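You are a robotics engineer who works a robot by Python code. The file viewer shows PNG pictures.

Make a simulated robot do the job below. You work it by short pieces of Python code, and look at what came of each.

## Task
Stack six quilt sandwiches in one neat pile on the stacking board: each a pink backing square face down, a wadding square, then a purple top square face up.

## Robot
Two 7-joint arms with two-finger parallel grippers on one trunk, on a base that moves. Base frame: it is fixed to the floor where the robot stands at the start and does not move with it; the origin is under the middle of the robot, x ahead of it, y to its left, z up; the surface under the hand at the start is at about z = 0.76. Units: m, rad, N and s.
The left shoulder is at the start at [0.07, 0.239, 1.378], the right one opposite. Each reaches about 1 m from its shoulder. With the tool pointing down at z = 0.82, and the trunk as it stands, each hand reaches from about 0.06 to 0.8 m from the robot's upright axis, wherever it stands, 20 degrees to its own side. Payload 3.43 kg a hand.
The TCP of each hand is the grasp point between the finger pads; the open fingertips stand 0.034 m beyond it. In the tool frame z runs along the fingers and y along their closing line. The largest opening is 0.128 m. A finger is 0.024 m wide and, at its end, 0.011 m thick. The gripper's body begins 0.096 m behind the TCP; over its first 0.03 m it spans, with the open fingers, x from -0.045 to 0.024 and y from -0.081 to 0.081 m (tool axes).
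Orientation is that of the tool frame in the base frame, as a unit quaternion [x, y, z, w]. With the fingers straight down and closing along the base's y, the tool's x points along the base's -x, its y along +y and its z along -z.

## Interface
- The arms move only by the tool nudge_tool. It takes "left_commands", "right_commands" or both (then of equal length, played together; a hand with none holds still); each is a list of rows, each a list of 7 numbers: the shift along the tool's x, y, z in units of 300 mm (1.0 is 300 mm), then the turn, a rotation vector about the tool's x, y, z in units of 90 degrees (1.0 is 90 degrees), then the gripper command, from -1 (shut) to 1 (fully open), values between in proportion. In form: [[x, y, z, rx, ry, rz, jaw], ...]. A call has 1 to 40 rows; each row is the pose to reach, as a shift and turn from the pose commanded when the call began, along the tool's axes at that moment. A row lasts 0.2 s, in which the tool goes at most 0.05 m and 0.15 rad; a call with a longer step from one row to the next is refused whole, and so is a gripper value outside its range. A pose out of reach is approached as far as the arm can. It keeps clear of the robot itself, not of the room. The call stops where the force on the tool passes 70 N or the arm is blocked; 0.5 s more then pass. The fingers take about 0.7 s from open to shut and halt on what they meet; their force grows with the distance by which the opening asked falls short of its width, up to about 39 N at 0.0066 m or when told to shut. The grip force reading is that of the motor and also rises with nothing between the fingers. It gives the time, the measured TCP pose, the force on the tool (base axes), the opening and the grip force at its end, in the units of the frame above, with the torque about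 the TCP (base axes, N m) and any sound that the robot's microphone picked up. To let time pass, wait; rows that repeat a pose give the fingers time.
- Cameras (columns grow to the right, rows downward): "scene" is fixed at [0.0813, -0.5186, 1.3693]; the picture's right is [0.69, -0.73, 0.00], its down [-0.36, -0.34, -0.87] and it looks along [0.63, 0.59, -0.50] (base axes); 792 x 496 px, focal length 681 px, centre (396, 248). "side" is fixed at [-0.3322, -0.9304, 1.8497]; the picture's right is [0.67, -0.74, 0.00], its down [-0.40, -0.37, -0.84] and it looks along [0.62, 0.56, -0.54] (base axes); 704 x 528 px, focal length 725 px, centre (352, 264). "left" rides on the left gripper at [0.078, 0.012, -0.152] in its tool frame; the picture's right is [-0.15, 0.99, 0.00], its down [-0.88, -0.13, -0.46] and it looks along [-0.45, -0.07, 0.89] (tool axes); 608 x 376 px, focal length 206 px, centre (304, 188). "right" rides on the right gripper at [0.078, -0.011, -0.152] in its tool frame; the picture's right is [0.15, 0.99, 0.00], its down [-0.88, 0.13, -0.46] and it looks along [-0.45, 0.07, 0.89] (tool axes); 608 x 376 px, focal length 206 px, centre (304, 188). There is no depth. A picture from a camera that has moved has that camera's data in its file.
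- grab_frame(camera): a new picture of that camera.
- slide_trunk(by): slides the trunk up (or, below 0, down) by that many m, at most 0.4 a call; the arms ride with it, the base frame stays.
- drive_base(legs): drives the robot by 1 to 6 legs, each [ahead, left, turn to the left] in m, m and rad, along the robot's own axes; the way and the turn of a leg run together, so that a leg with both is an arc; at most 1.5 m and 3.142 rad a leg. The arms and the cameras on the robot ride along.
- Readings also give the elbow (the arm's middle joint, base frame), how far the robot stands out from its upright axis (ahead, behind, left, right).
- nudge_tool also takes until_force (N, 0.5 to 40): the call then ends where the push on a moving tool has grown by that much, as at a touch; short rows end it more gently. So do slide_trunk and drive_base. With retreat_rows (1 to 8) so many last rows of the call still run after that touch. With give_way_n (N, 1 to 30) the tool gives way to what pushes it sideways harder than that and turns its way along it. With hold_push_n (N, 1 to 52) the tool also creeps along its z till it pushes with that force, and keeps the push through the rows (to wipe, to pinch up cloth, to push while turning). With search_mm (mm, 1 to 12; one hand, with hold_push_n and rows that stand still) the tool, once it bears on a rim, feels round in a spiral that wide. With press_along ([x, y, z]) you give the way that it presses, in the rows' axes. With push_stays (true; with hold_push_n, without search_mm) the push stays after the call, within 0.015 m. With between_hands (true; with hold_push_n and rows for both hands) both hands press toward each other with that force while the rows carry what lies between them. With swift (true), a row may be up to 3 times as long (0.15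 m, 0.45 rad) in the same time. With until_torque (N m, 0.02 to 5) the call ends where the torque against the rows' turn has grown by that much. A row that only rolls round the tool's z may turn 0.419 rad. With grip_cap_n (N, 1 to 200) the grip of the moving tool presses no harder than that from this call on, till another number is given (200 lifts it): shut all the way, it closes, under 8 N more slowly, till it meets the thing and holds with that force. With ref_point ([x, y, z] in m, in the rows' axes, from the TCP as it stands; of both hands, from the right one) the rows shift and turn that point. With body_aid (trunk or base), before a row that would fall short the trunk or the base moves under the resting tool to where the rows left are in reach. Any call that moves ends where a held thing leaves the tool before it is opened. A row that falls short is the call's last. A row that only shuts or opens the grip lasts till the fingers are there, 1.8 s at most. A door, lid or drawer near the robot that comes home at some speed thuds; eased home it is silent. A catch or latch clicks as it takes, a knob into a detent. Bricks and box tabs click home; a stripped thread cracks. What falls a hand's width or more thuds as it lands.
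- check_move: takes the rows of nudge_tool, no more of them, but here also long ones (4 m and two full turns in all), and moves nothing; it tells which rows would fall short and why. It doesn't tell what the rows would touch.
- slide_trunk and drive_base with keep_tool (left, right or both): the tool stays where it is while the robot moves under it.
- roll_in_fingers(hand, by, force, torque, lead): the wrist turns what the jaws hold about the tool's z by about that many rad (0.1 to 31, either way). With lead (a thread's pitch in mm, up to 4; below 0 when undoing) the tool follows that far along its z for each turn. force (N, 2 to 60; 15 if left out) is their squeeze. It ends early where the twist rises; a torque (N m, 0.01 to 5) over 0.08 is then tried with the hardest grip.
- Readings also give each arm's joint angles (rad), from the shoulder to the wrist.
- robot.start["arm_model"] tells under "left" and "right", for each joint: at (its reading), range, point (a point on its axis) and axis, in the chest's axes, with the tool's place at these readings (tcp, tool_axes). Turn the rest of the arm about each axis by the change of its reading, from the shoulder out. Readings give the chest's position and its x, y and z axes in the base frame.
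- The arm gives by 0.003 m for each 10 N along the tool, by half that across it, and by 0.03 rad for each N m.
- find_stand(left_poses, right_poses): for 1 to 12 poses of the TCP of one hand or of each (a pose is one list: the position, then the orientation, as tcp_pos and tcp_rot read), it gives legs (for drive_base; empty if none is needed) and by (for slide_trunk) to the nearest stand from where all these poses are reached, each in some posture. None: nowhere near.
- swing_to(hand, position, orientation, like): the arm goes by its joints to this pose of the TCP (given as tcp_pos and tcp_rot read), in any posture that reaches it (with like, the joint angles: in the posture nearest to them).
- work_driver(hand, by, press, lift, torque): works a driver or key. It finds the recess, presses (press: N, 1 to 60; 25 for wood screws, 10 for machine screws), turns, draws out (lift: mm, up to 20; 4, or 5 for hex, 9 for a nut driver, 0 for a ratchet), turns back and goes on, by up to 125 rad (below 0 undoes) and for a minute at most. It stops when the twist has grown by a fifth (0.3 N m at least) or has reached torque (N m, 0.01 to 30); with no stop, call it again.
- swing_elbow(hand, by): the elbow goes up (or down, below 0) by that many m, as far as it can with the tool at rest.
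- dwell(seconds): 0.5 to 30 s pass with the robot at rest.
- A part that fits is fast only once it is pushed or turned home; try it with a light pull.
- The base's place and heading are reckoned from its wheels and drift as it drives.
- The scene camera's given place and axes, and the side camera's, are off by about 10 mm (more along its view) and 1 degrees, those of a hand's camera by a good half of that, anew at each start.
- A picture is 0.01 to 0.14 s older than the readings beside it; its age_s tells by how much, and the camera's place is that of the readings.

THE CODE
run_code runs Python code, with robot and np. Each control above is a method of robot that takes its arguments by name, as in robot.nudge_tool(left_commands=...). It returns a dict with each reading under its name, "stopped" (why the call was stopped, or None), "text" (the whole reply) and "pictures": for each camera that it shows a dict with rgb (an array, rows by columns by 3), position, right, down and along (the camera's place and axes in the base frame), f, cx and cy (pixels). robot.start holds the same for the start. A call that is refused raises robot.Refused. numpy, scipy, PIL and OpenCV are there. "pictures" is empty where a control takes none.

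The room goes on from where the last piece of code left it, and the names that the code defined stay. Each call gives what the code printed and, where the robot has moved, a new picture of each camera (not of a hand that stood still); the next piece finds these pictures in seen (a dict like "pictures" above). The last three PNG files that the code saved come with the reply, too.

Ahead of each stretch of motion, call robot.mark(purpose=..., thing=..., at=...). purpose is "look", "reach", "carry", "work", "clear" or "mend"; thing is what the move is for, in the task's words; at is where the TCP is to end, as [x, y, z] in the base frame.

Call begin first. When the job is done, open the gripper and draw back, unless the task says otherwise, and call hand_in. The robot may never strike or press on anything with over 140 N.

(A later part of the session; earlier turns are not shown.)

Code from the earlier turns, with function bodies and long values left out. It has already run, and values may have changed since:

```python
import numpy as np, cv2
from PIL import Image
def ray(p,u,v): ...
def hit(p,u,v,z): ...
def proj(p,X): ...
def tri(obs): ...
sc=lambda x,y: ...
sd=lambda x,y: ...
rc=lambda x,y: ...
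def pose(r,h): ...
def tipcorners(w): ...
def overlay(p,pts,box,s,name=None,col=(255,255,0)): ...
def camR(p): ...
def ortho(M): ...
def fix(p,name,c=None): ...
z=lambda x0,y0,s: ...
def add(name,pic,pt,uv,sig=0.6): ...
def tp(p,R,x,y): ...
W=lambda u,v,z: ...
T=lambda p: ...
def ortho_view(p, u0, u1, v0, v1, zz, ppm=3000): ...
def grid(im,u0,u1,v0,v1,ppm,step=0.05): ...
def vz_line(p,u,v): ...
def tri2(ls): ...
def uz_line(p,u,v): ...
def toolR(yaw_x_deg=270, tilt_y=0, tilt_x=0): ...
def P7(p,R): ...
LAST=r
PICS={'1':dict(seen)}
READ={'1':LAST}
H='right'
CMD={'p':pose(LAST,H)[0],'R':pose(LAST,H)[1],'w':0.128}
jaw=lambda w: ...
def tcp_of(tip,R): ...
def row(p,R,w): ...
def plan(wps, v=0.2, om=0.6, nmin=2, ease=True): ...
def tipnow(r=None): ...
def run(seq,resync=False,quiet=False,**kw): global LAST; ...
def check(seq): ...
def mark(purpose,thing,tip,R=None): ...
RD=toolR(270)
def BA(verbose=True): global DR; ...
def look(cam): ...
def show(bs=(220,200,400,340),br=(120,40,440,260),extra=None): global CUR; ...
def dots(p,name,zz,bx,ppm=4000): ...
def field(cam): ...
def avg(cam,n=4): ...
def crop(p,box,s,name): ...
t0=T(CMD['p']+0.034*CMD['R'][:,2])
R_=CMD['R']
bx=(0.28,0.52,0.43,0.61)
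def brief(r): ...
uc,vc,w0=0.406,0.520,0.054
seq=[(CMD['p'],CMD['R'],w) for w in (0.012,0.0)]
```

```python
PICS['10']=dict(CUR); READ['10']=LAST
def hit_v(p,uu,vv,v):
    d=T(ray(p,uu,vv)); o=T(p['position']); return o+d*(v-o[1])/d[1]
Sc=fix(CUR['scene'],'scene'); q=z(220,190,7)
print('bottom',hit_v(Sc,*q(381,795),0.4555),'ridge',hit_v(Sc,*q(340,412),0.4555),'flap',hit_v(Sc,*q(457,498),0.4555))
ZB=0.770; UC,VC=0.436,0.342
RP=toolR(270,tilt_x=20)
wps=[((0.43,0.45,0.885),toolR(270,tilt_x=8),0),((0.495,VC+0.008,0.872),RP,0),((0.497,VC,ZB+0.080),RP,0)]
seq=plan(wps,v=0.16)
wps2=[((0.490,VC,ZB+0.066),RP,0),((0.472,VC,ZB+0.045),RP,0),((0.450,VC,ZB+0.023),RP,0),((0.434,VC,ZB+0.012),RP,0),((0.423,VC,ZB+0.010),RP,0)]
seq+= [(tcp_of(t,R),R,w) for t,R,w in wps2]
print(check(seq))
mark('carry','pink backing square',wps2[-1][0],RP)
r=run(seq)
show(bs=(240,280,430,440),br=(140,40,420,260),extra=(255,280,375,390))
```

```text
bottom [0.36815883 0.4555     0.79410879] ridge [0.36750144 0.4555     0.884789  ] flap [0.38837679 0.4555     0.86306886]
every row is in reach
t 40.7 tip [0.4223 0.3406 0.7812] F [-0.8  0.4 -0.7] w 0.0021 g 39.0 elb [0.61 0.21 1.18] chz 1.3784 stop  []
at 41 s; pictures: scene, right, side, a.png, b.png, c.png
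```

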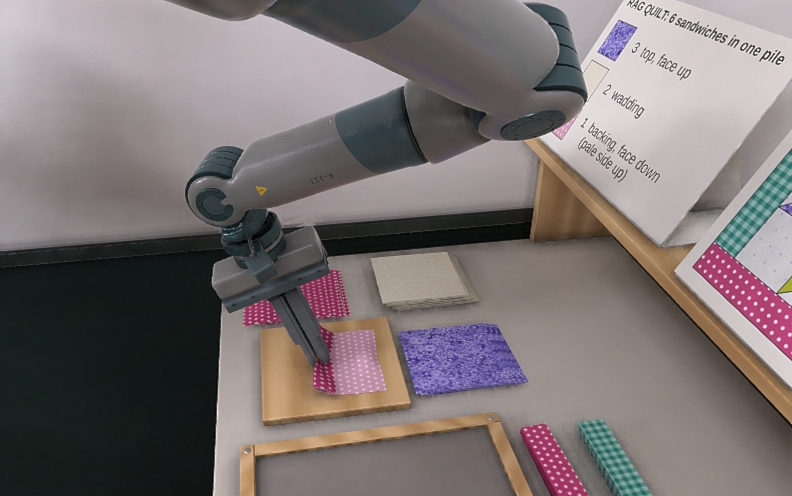

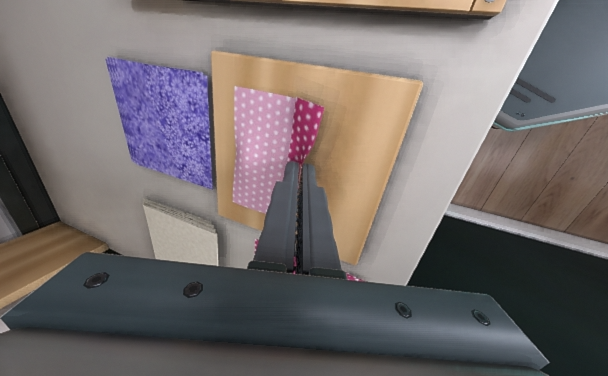

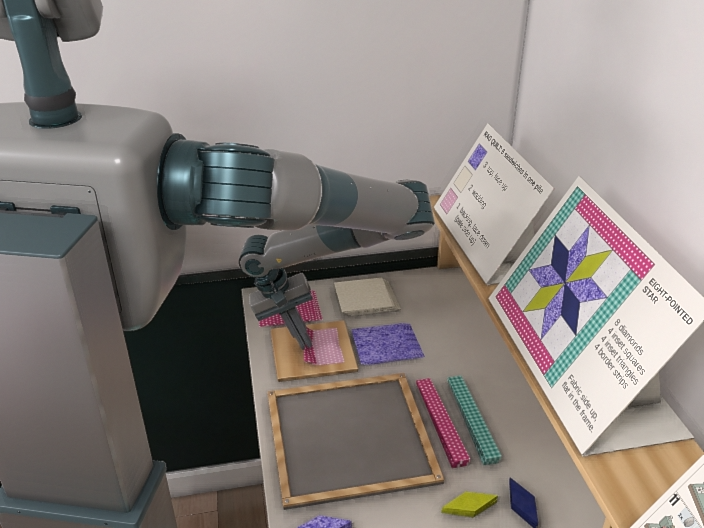

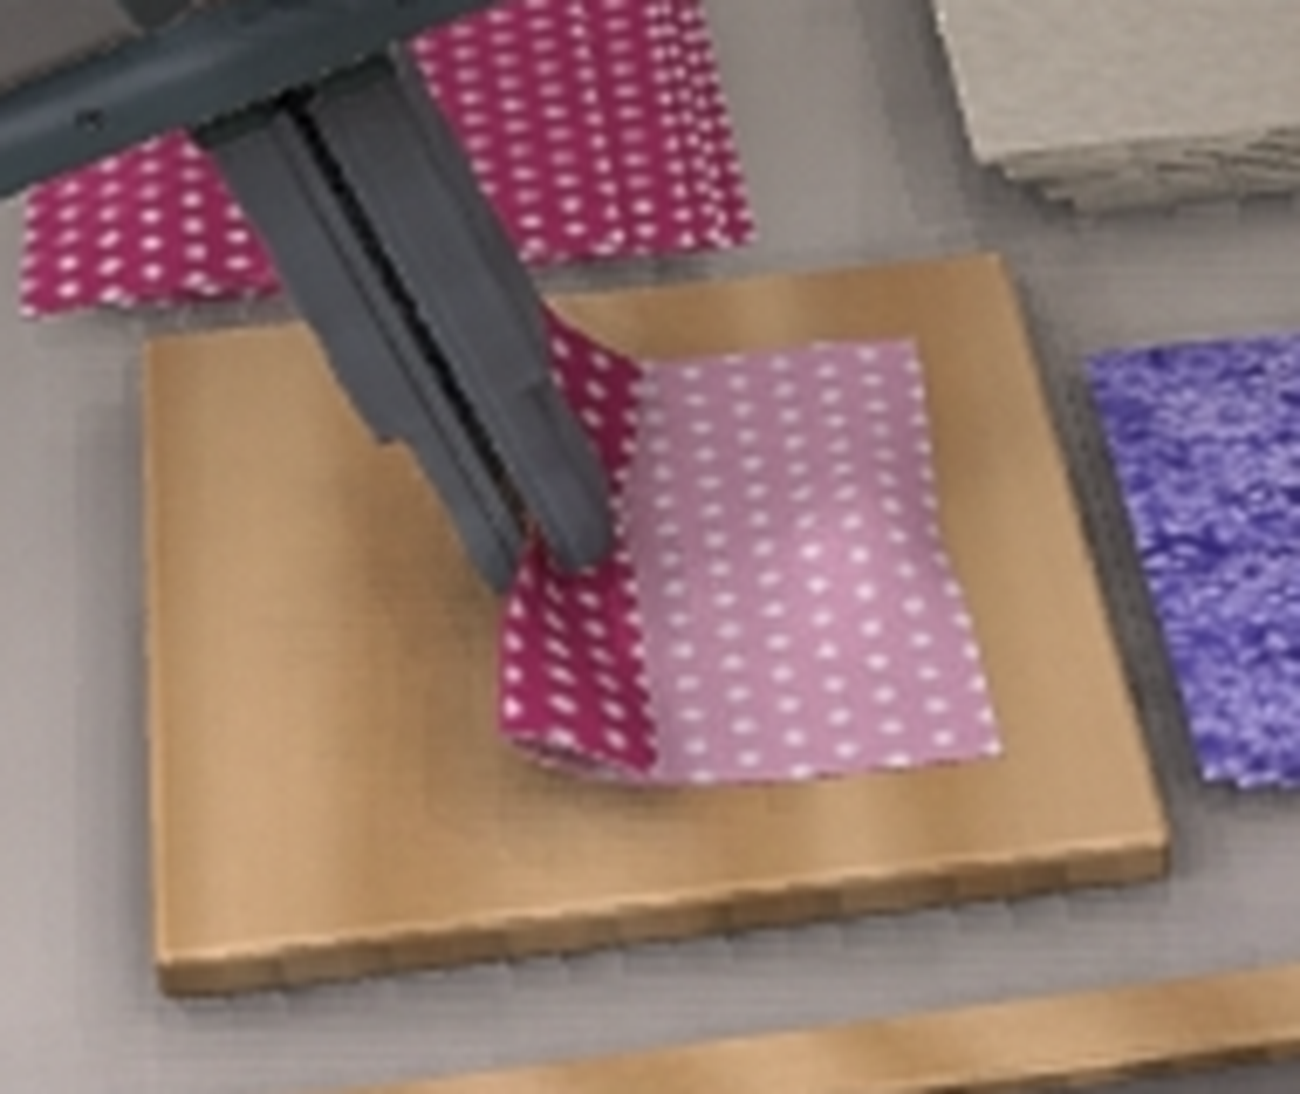

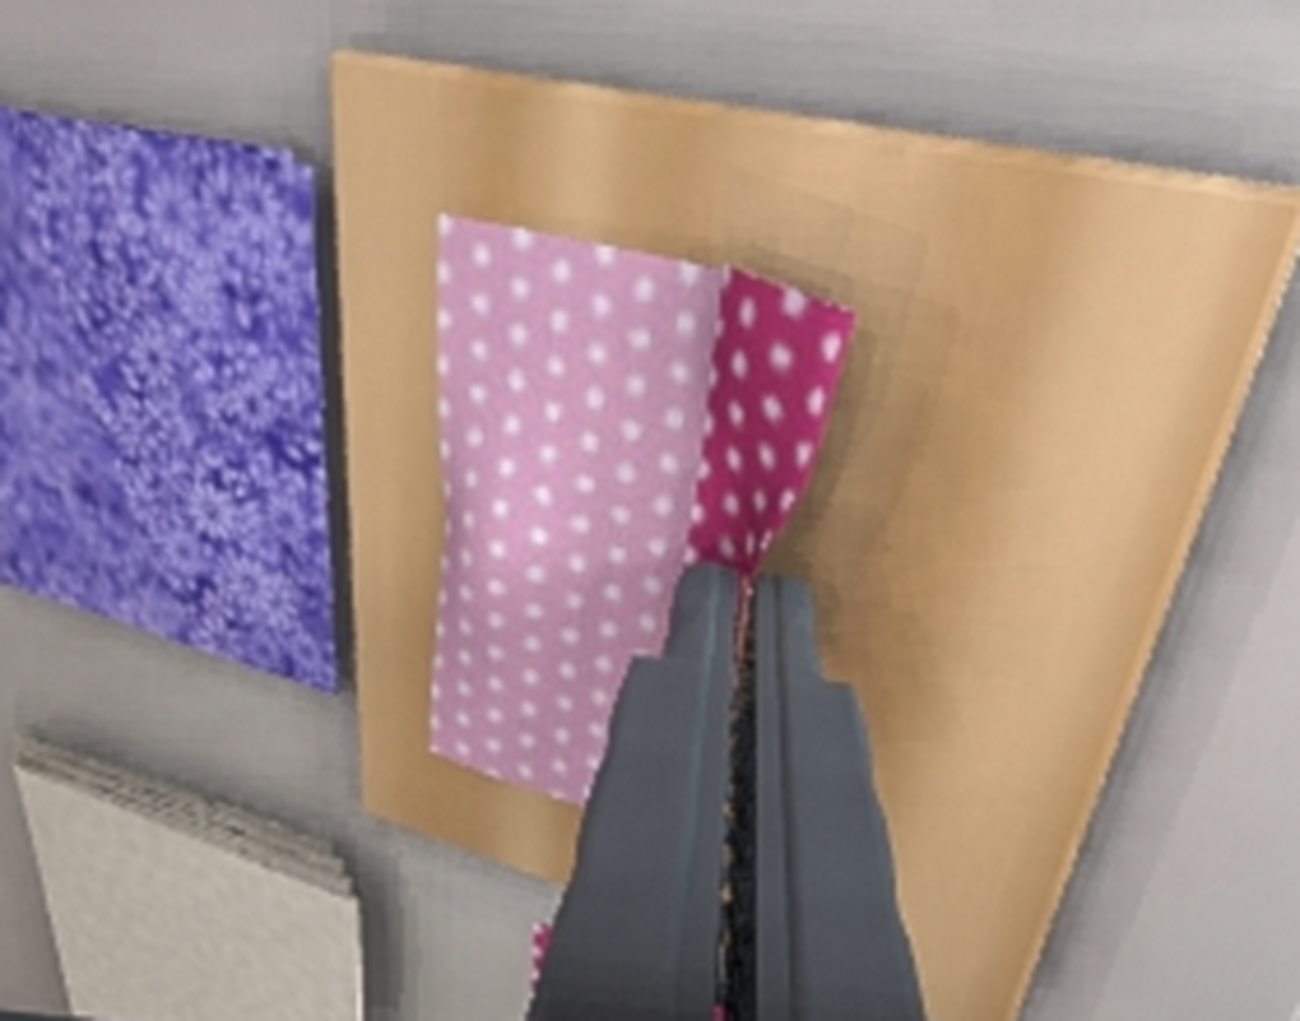

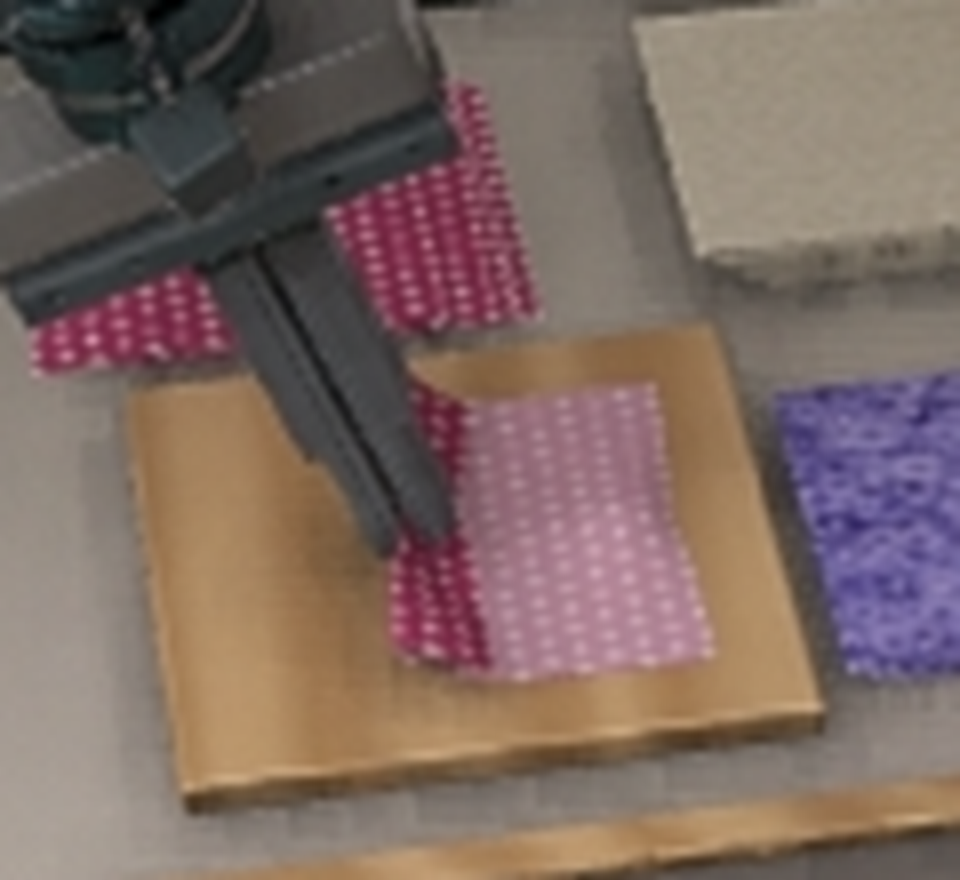

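```python
PICS['11']=dict(CUR); READ['11']=LAST
BX=(0.33,0.54,0.24,0.45)
def top(zz,bx=None,name='c.png',cams=('right','scene'),tgt=True,ppm=4000):
    bx=bx or BX; ims=[]
    for c in cams:
        im=grid(ortho_view(fix(CUR[c],c),*bx,zz,ppm),*bx,ppm,0.02)
        if tgt:
            for su in(-1,1):
                for sv in(-1,1):
                    x=int((bx[3]-VC-sv*.0635)*ppm);y=int((bx[1]-UC-su*.0635)*ppm); cv2.drawMarker(im,(x,y),(0,255,0),cv2.MARKER_CROSS,14,1)
        ims.append(im)
    Image.fromarray(np.hstack(ims)).save(name)
t0=T(CMD['p']+0.034*CMD['R'][:,2]); yv=T(RP[:,1])
mark('clear','pink backing square',t0-yv*0.024,RP)
seq=[(tcp_of(t0-yv*w/2,RP),RP,w) for w in (0.008,0.02,0.034,0.048)]
r=run(seq)
show(bs=(240,280,430,440),br=(140,40,420,260)); top(0.7705)
```

```text
t 42.0 tip [0.4458 0.3426 0.7878] F [-0.36 -1.52 -0.4 ] w 0.0482 g 0.0 elb [0.62 0.2  1.2 ] chz 1.3783 stop  []
at 42 s; pictures: scene, right, side, a.png, b.png, c.png
```

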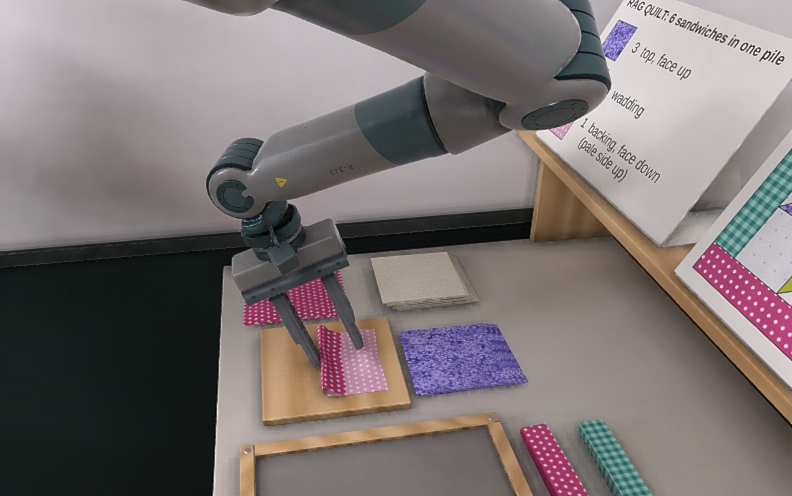

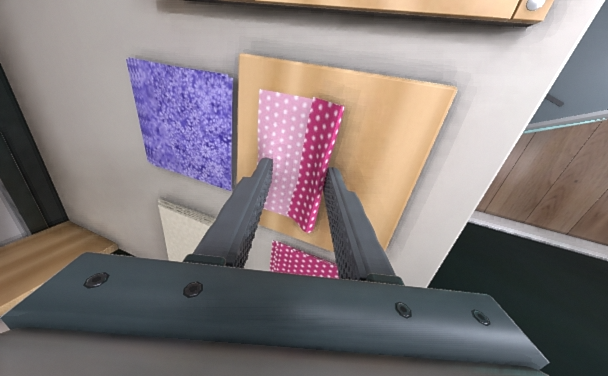

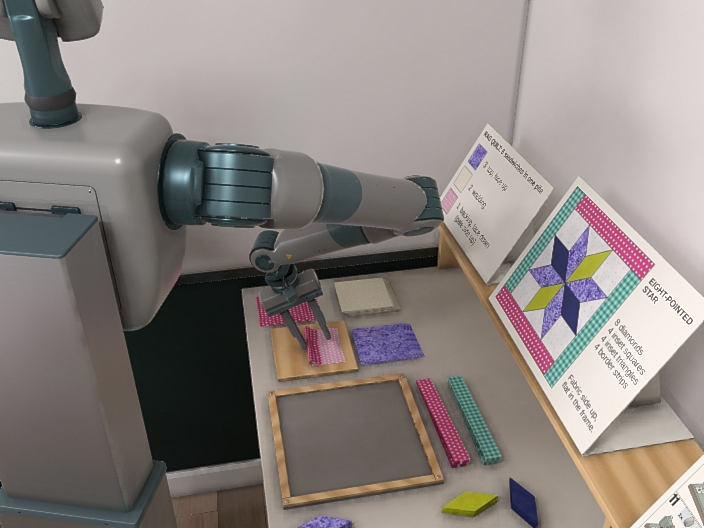

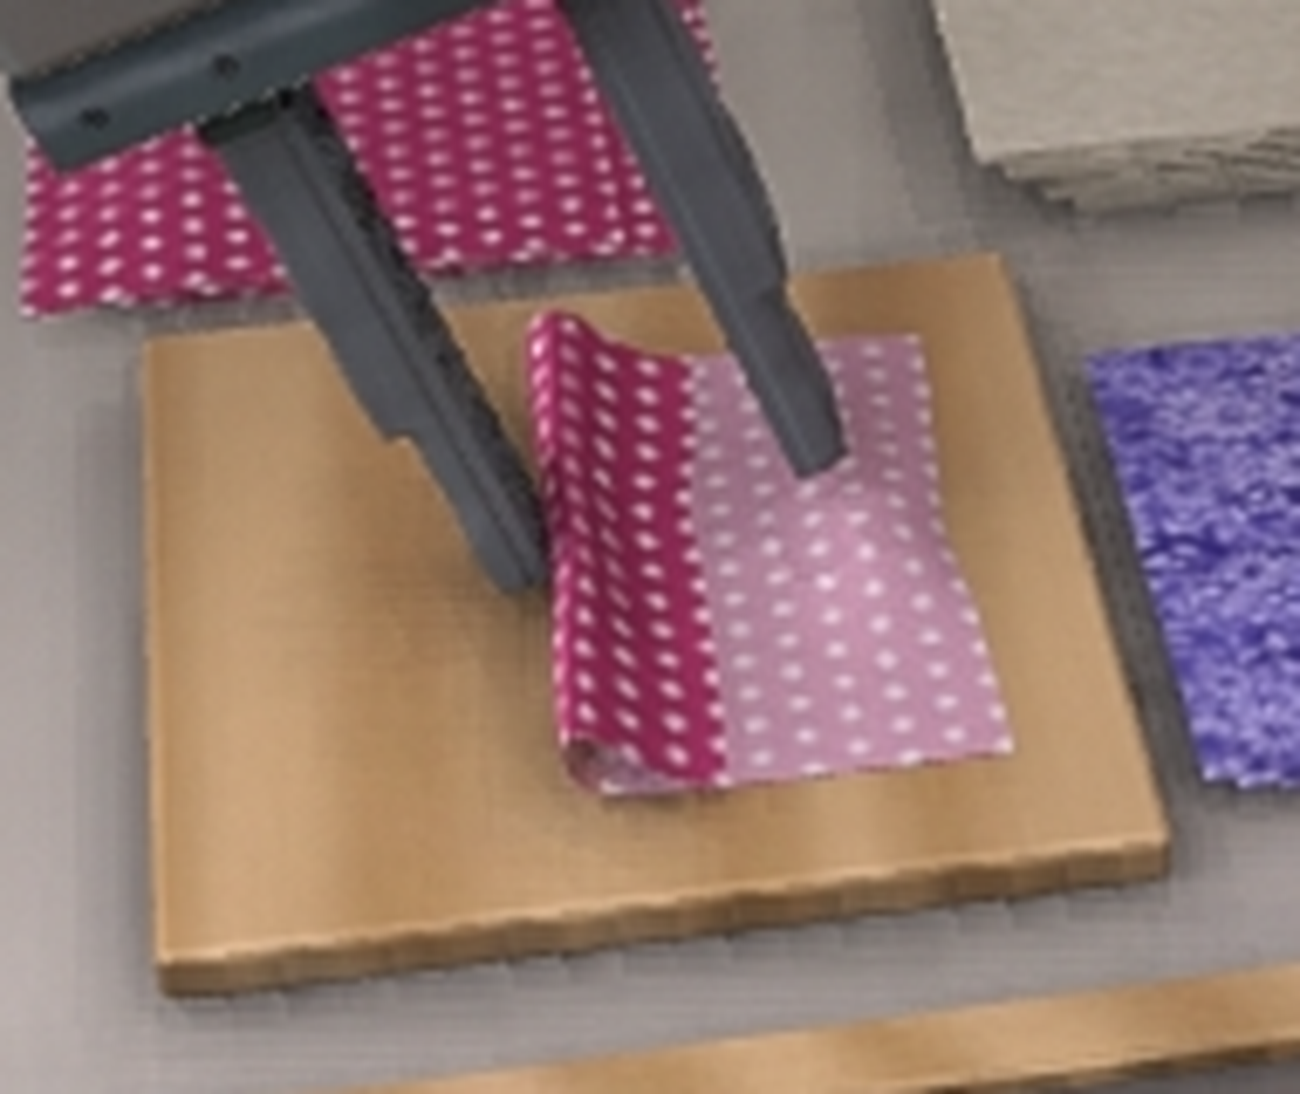

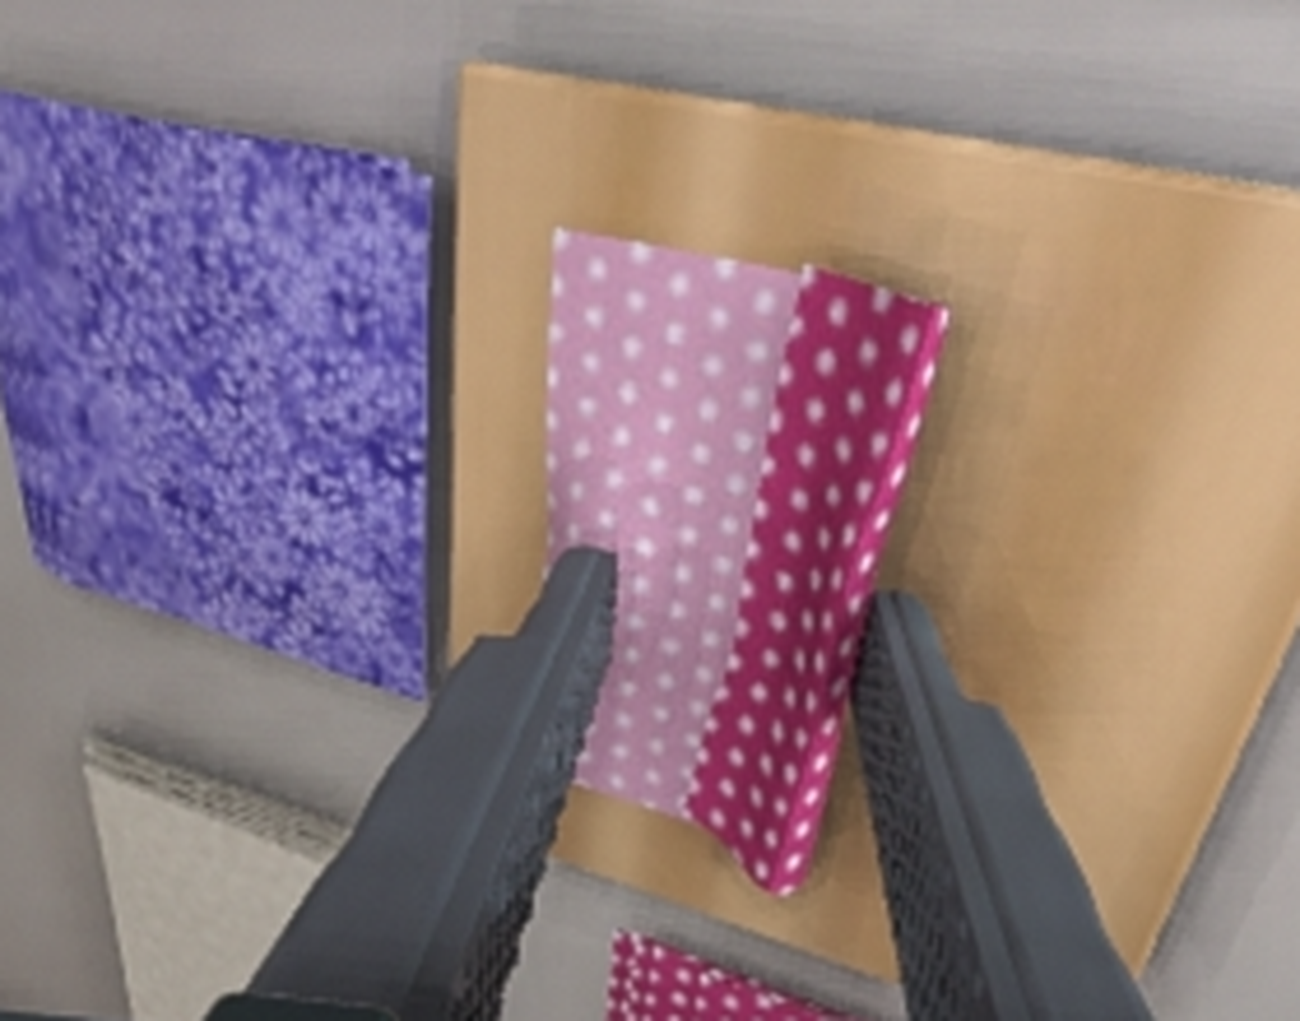

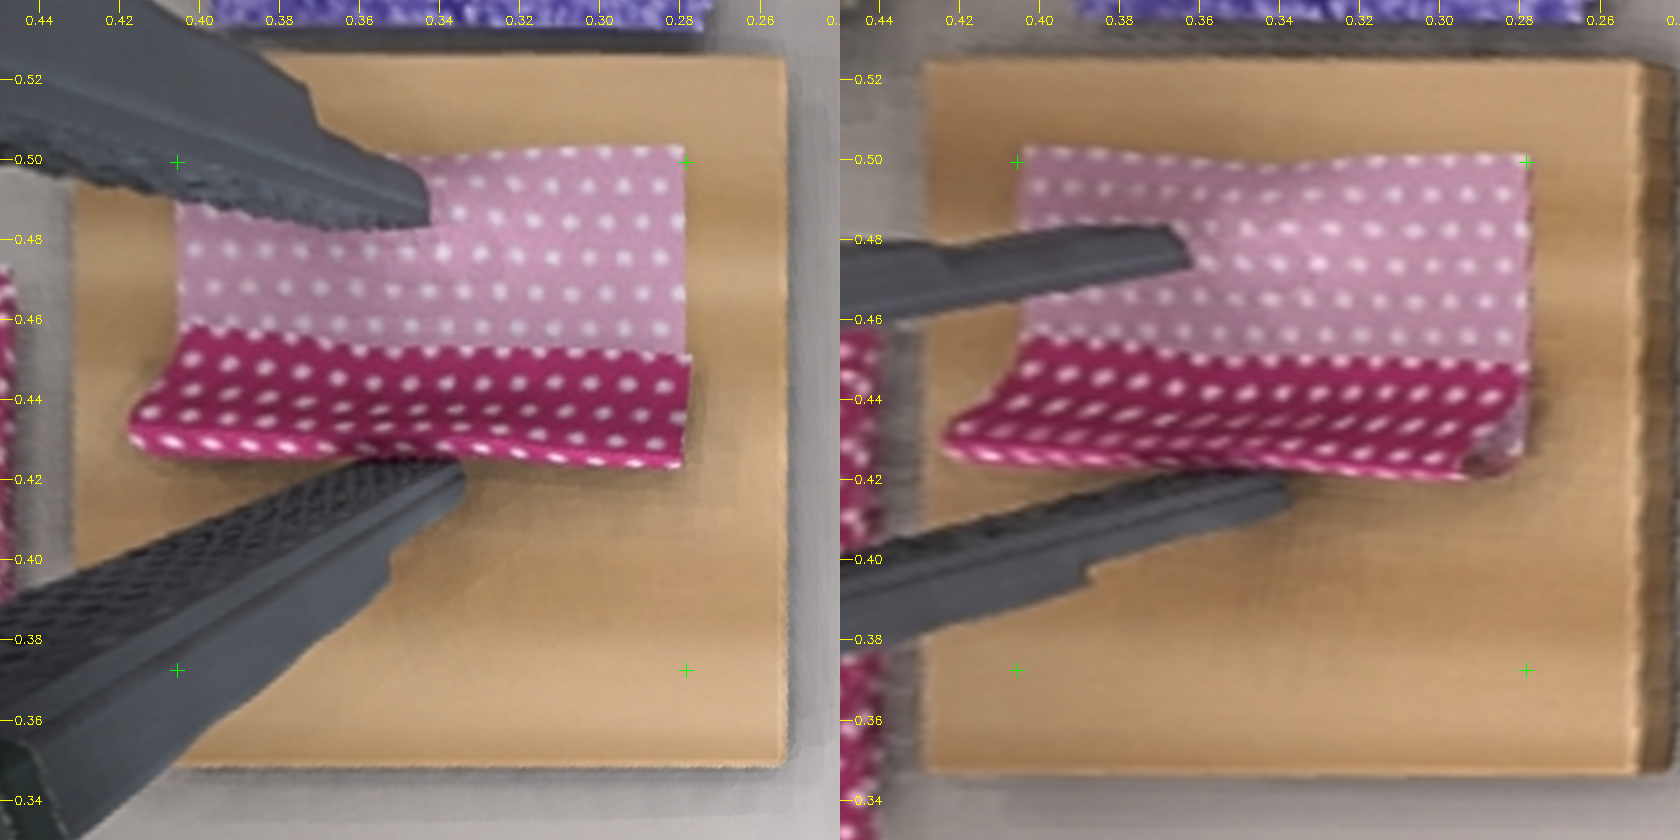

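```python
PICS['12']=dict(CUR); READ['12']=LAST
mark('work','pink backing square',(0.42,VC,ZB+0.005),RD)
r=run(plan([((0.420,VC,ZB+0.006),RD,0.095)],v=0.08,om=0.45))
show(bs=(240,280,430,440),br=(140,40,420,260)); top(0.7705)
```

```text
t 43.5 tip [0.4201 0.3421 0.7755] F [-0.28  0.54  0.4 ] w 0.0951 g 0.1 elb [0.65 0.16 1.21] chz 1.3783 stop  []
at 43 s; pictures: scene, right, side, a.png, b.png, c.png
```

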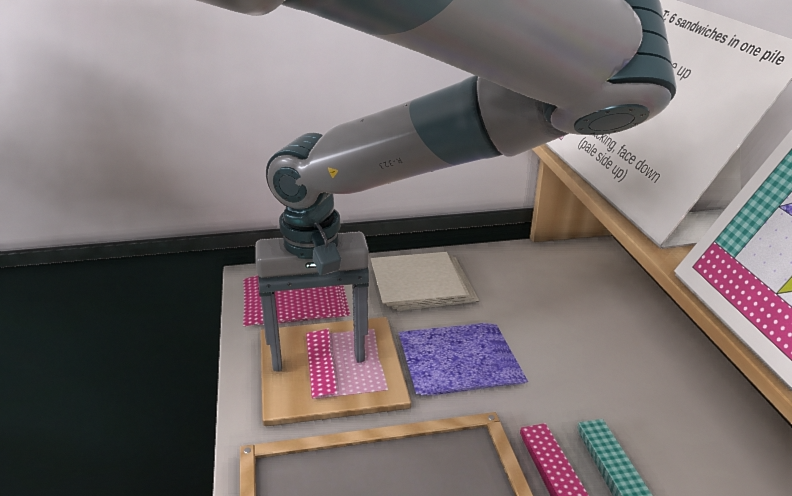

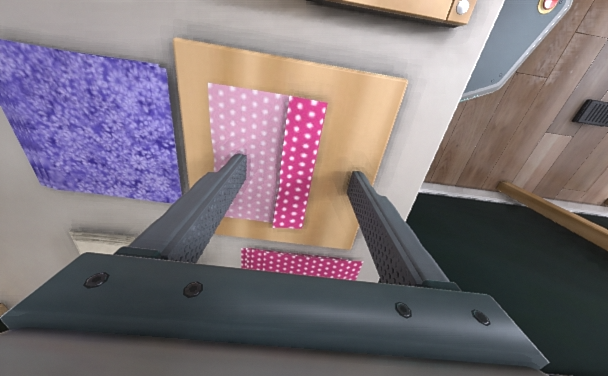

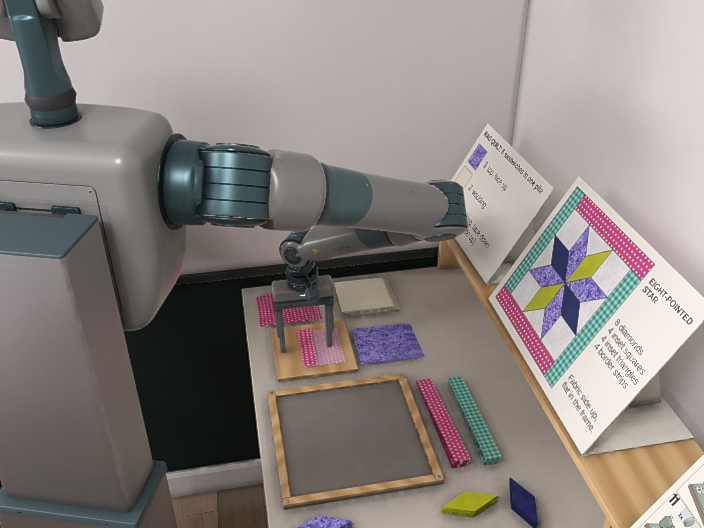

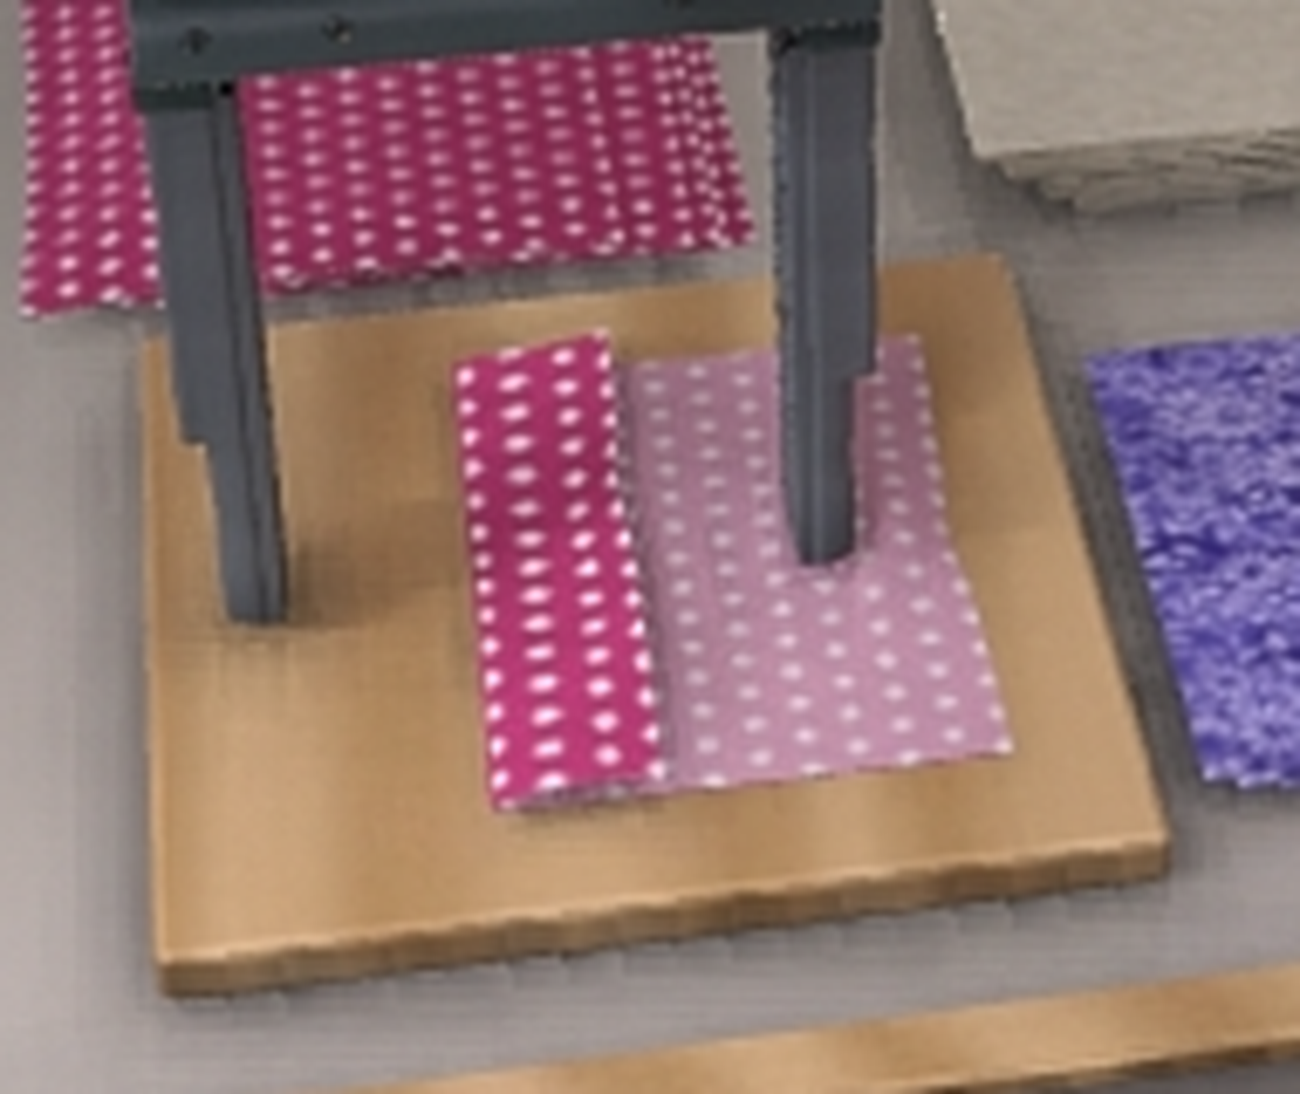

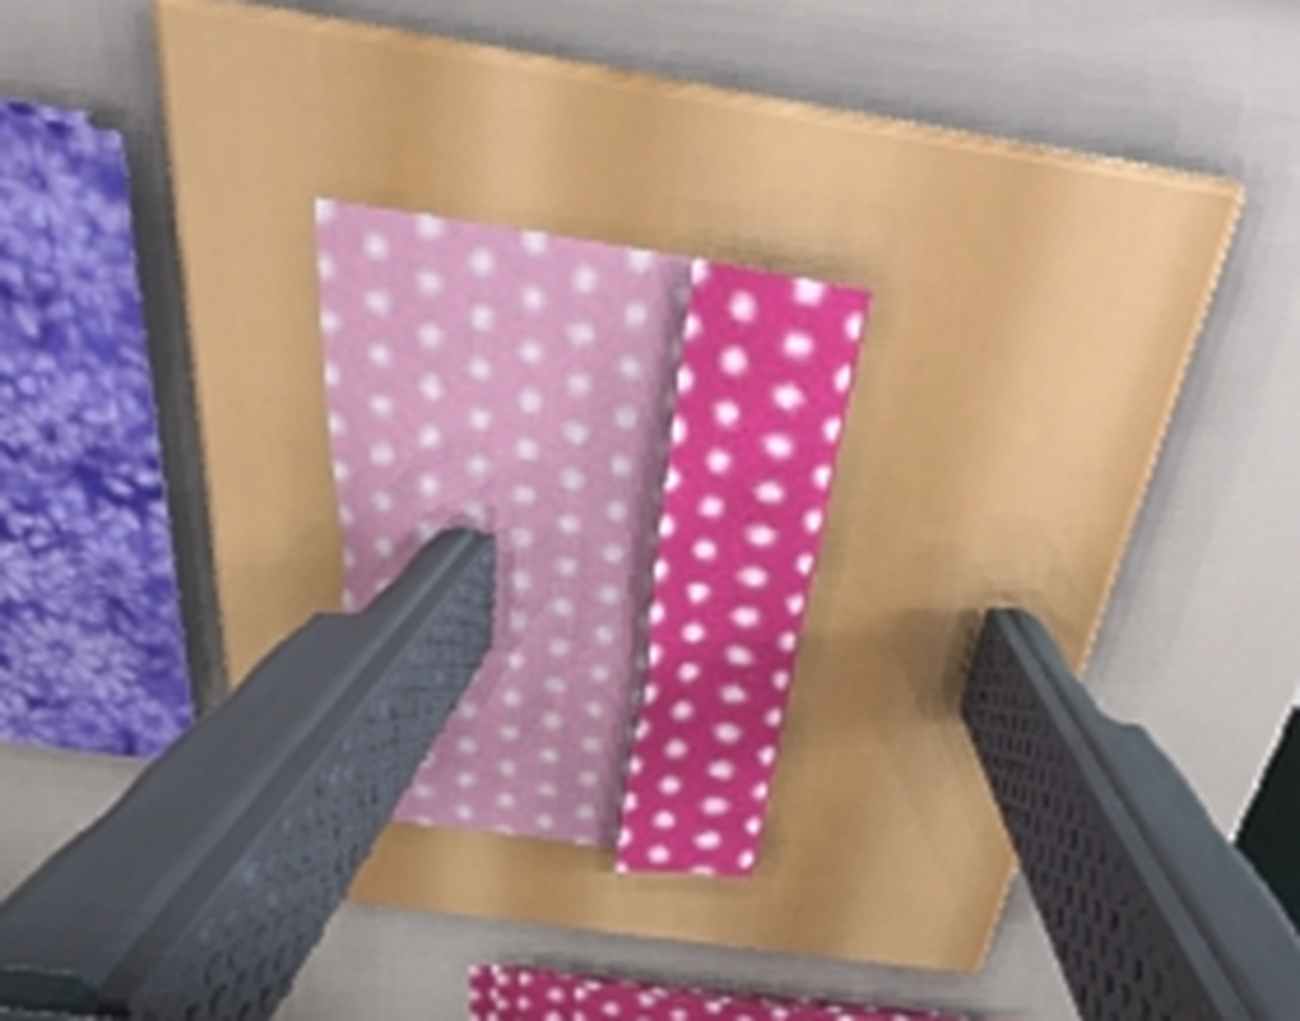

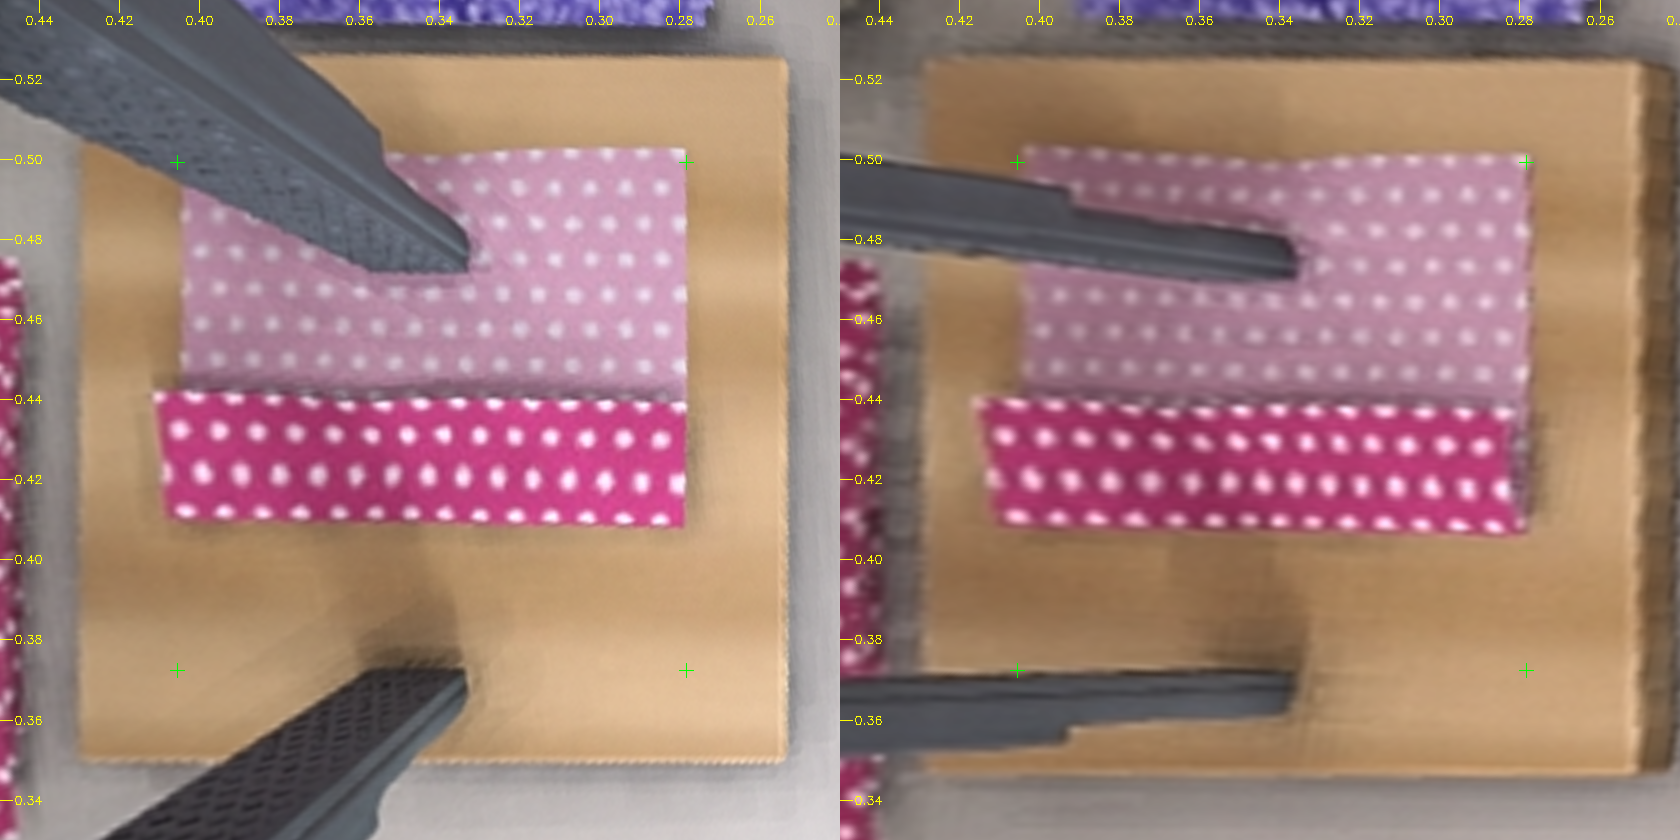

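```python
PICS['13']=dict(CUR); READ['13']=LAST
w=0.095
pts=[(0.455,0.7745),(0.443,0.774),(0.436,0.7745),(0.431,0.781),(0.424,0.788),(0.413,0.792),(0.398,0.793),(0.383,0.795)]
mark('work','pink backing square',(0.383-w/2,VC,0.795),RD)
r=run([(tcp_of((u-w/2,VC,zz),RD),RD,w) for u,zz in pts])
show(bs=(240,280,430,440),br=(80,40,360,260)); top(0.7705)
```

```text
t 45.7 tip [0.335  0.3435 0.7952] F [ 0.06 -0.58 -0.6 ] w 0.0951 g 0.0 elb [0.62 0.2  1.18] chz 1.3783 stop  []
at 46 s; pictures: scene, right, side, a.png, b.png, c.png
```

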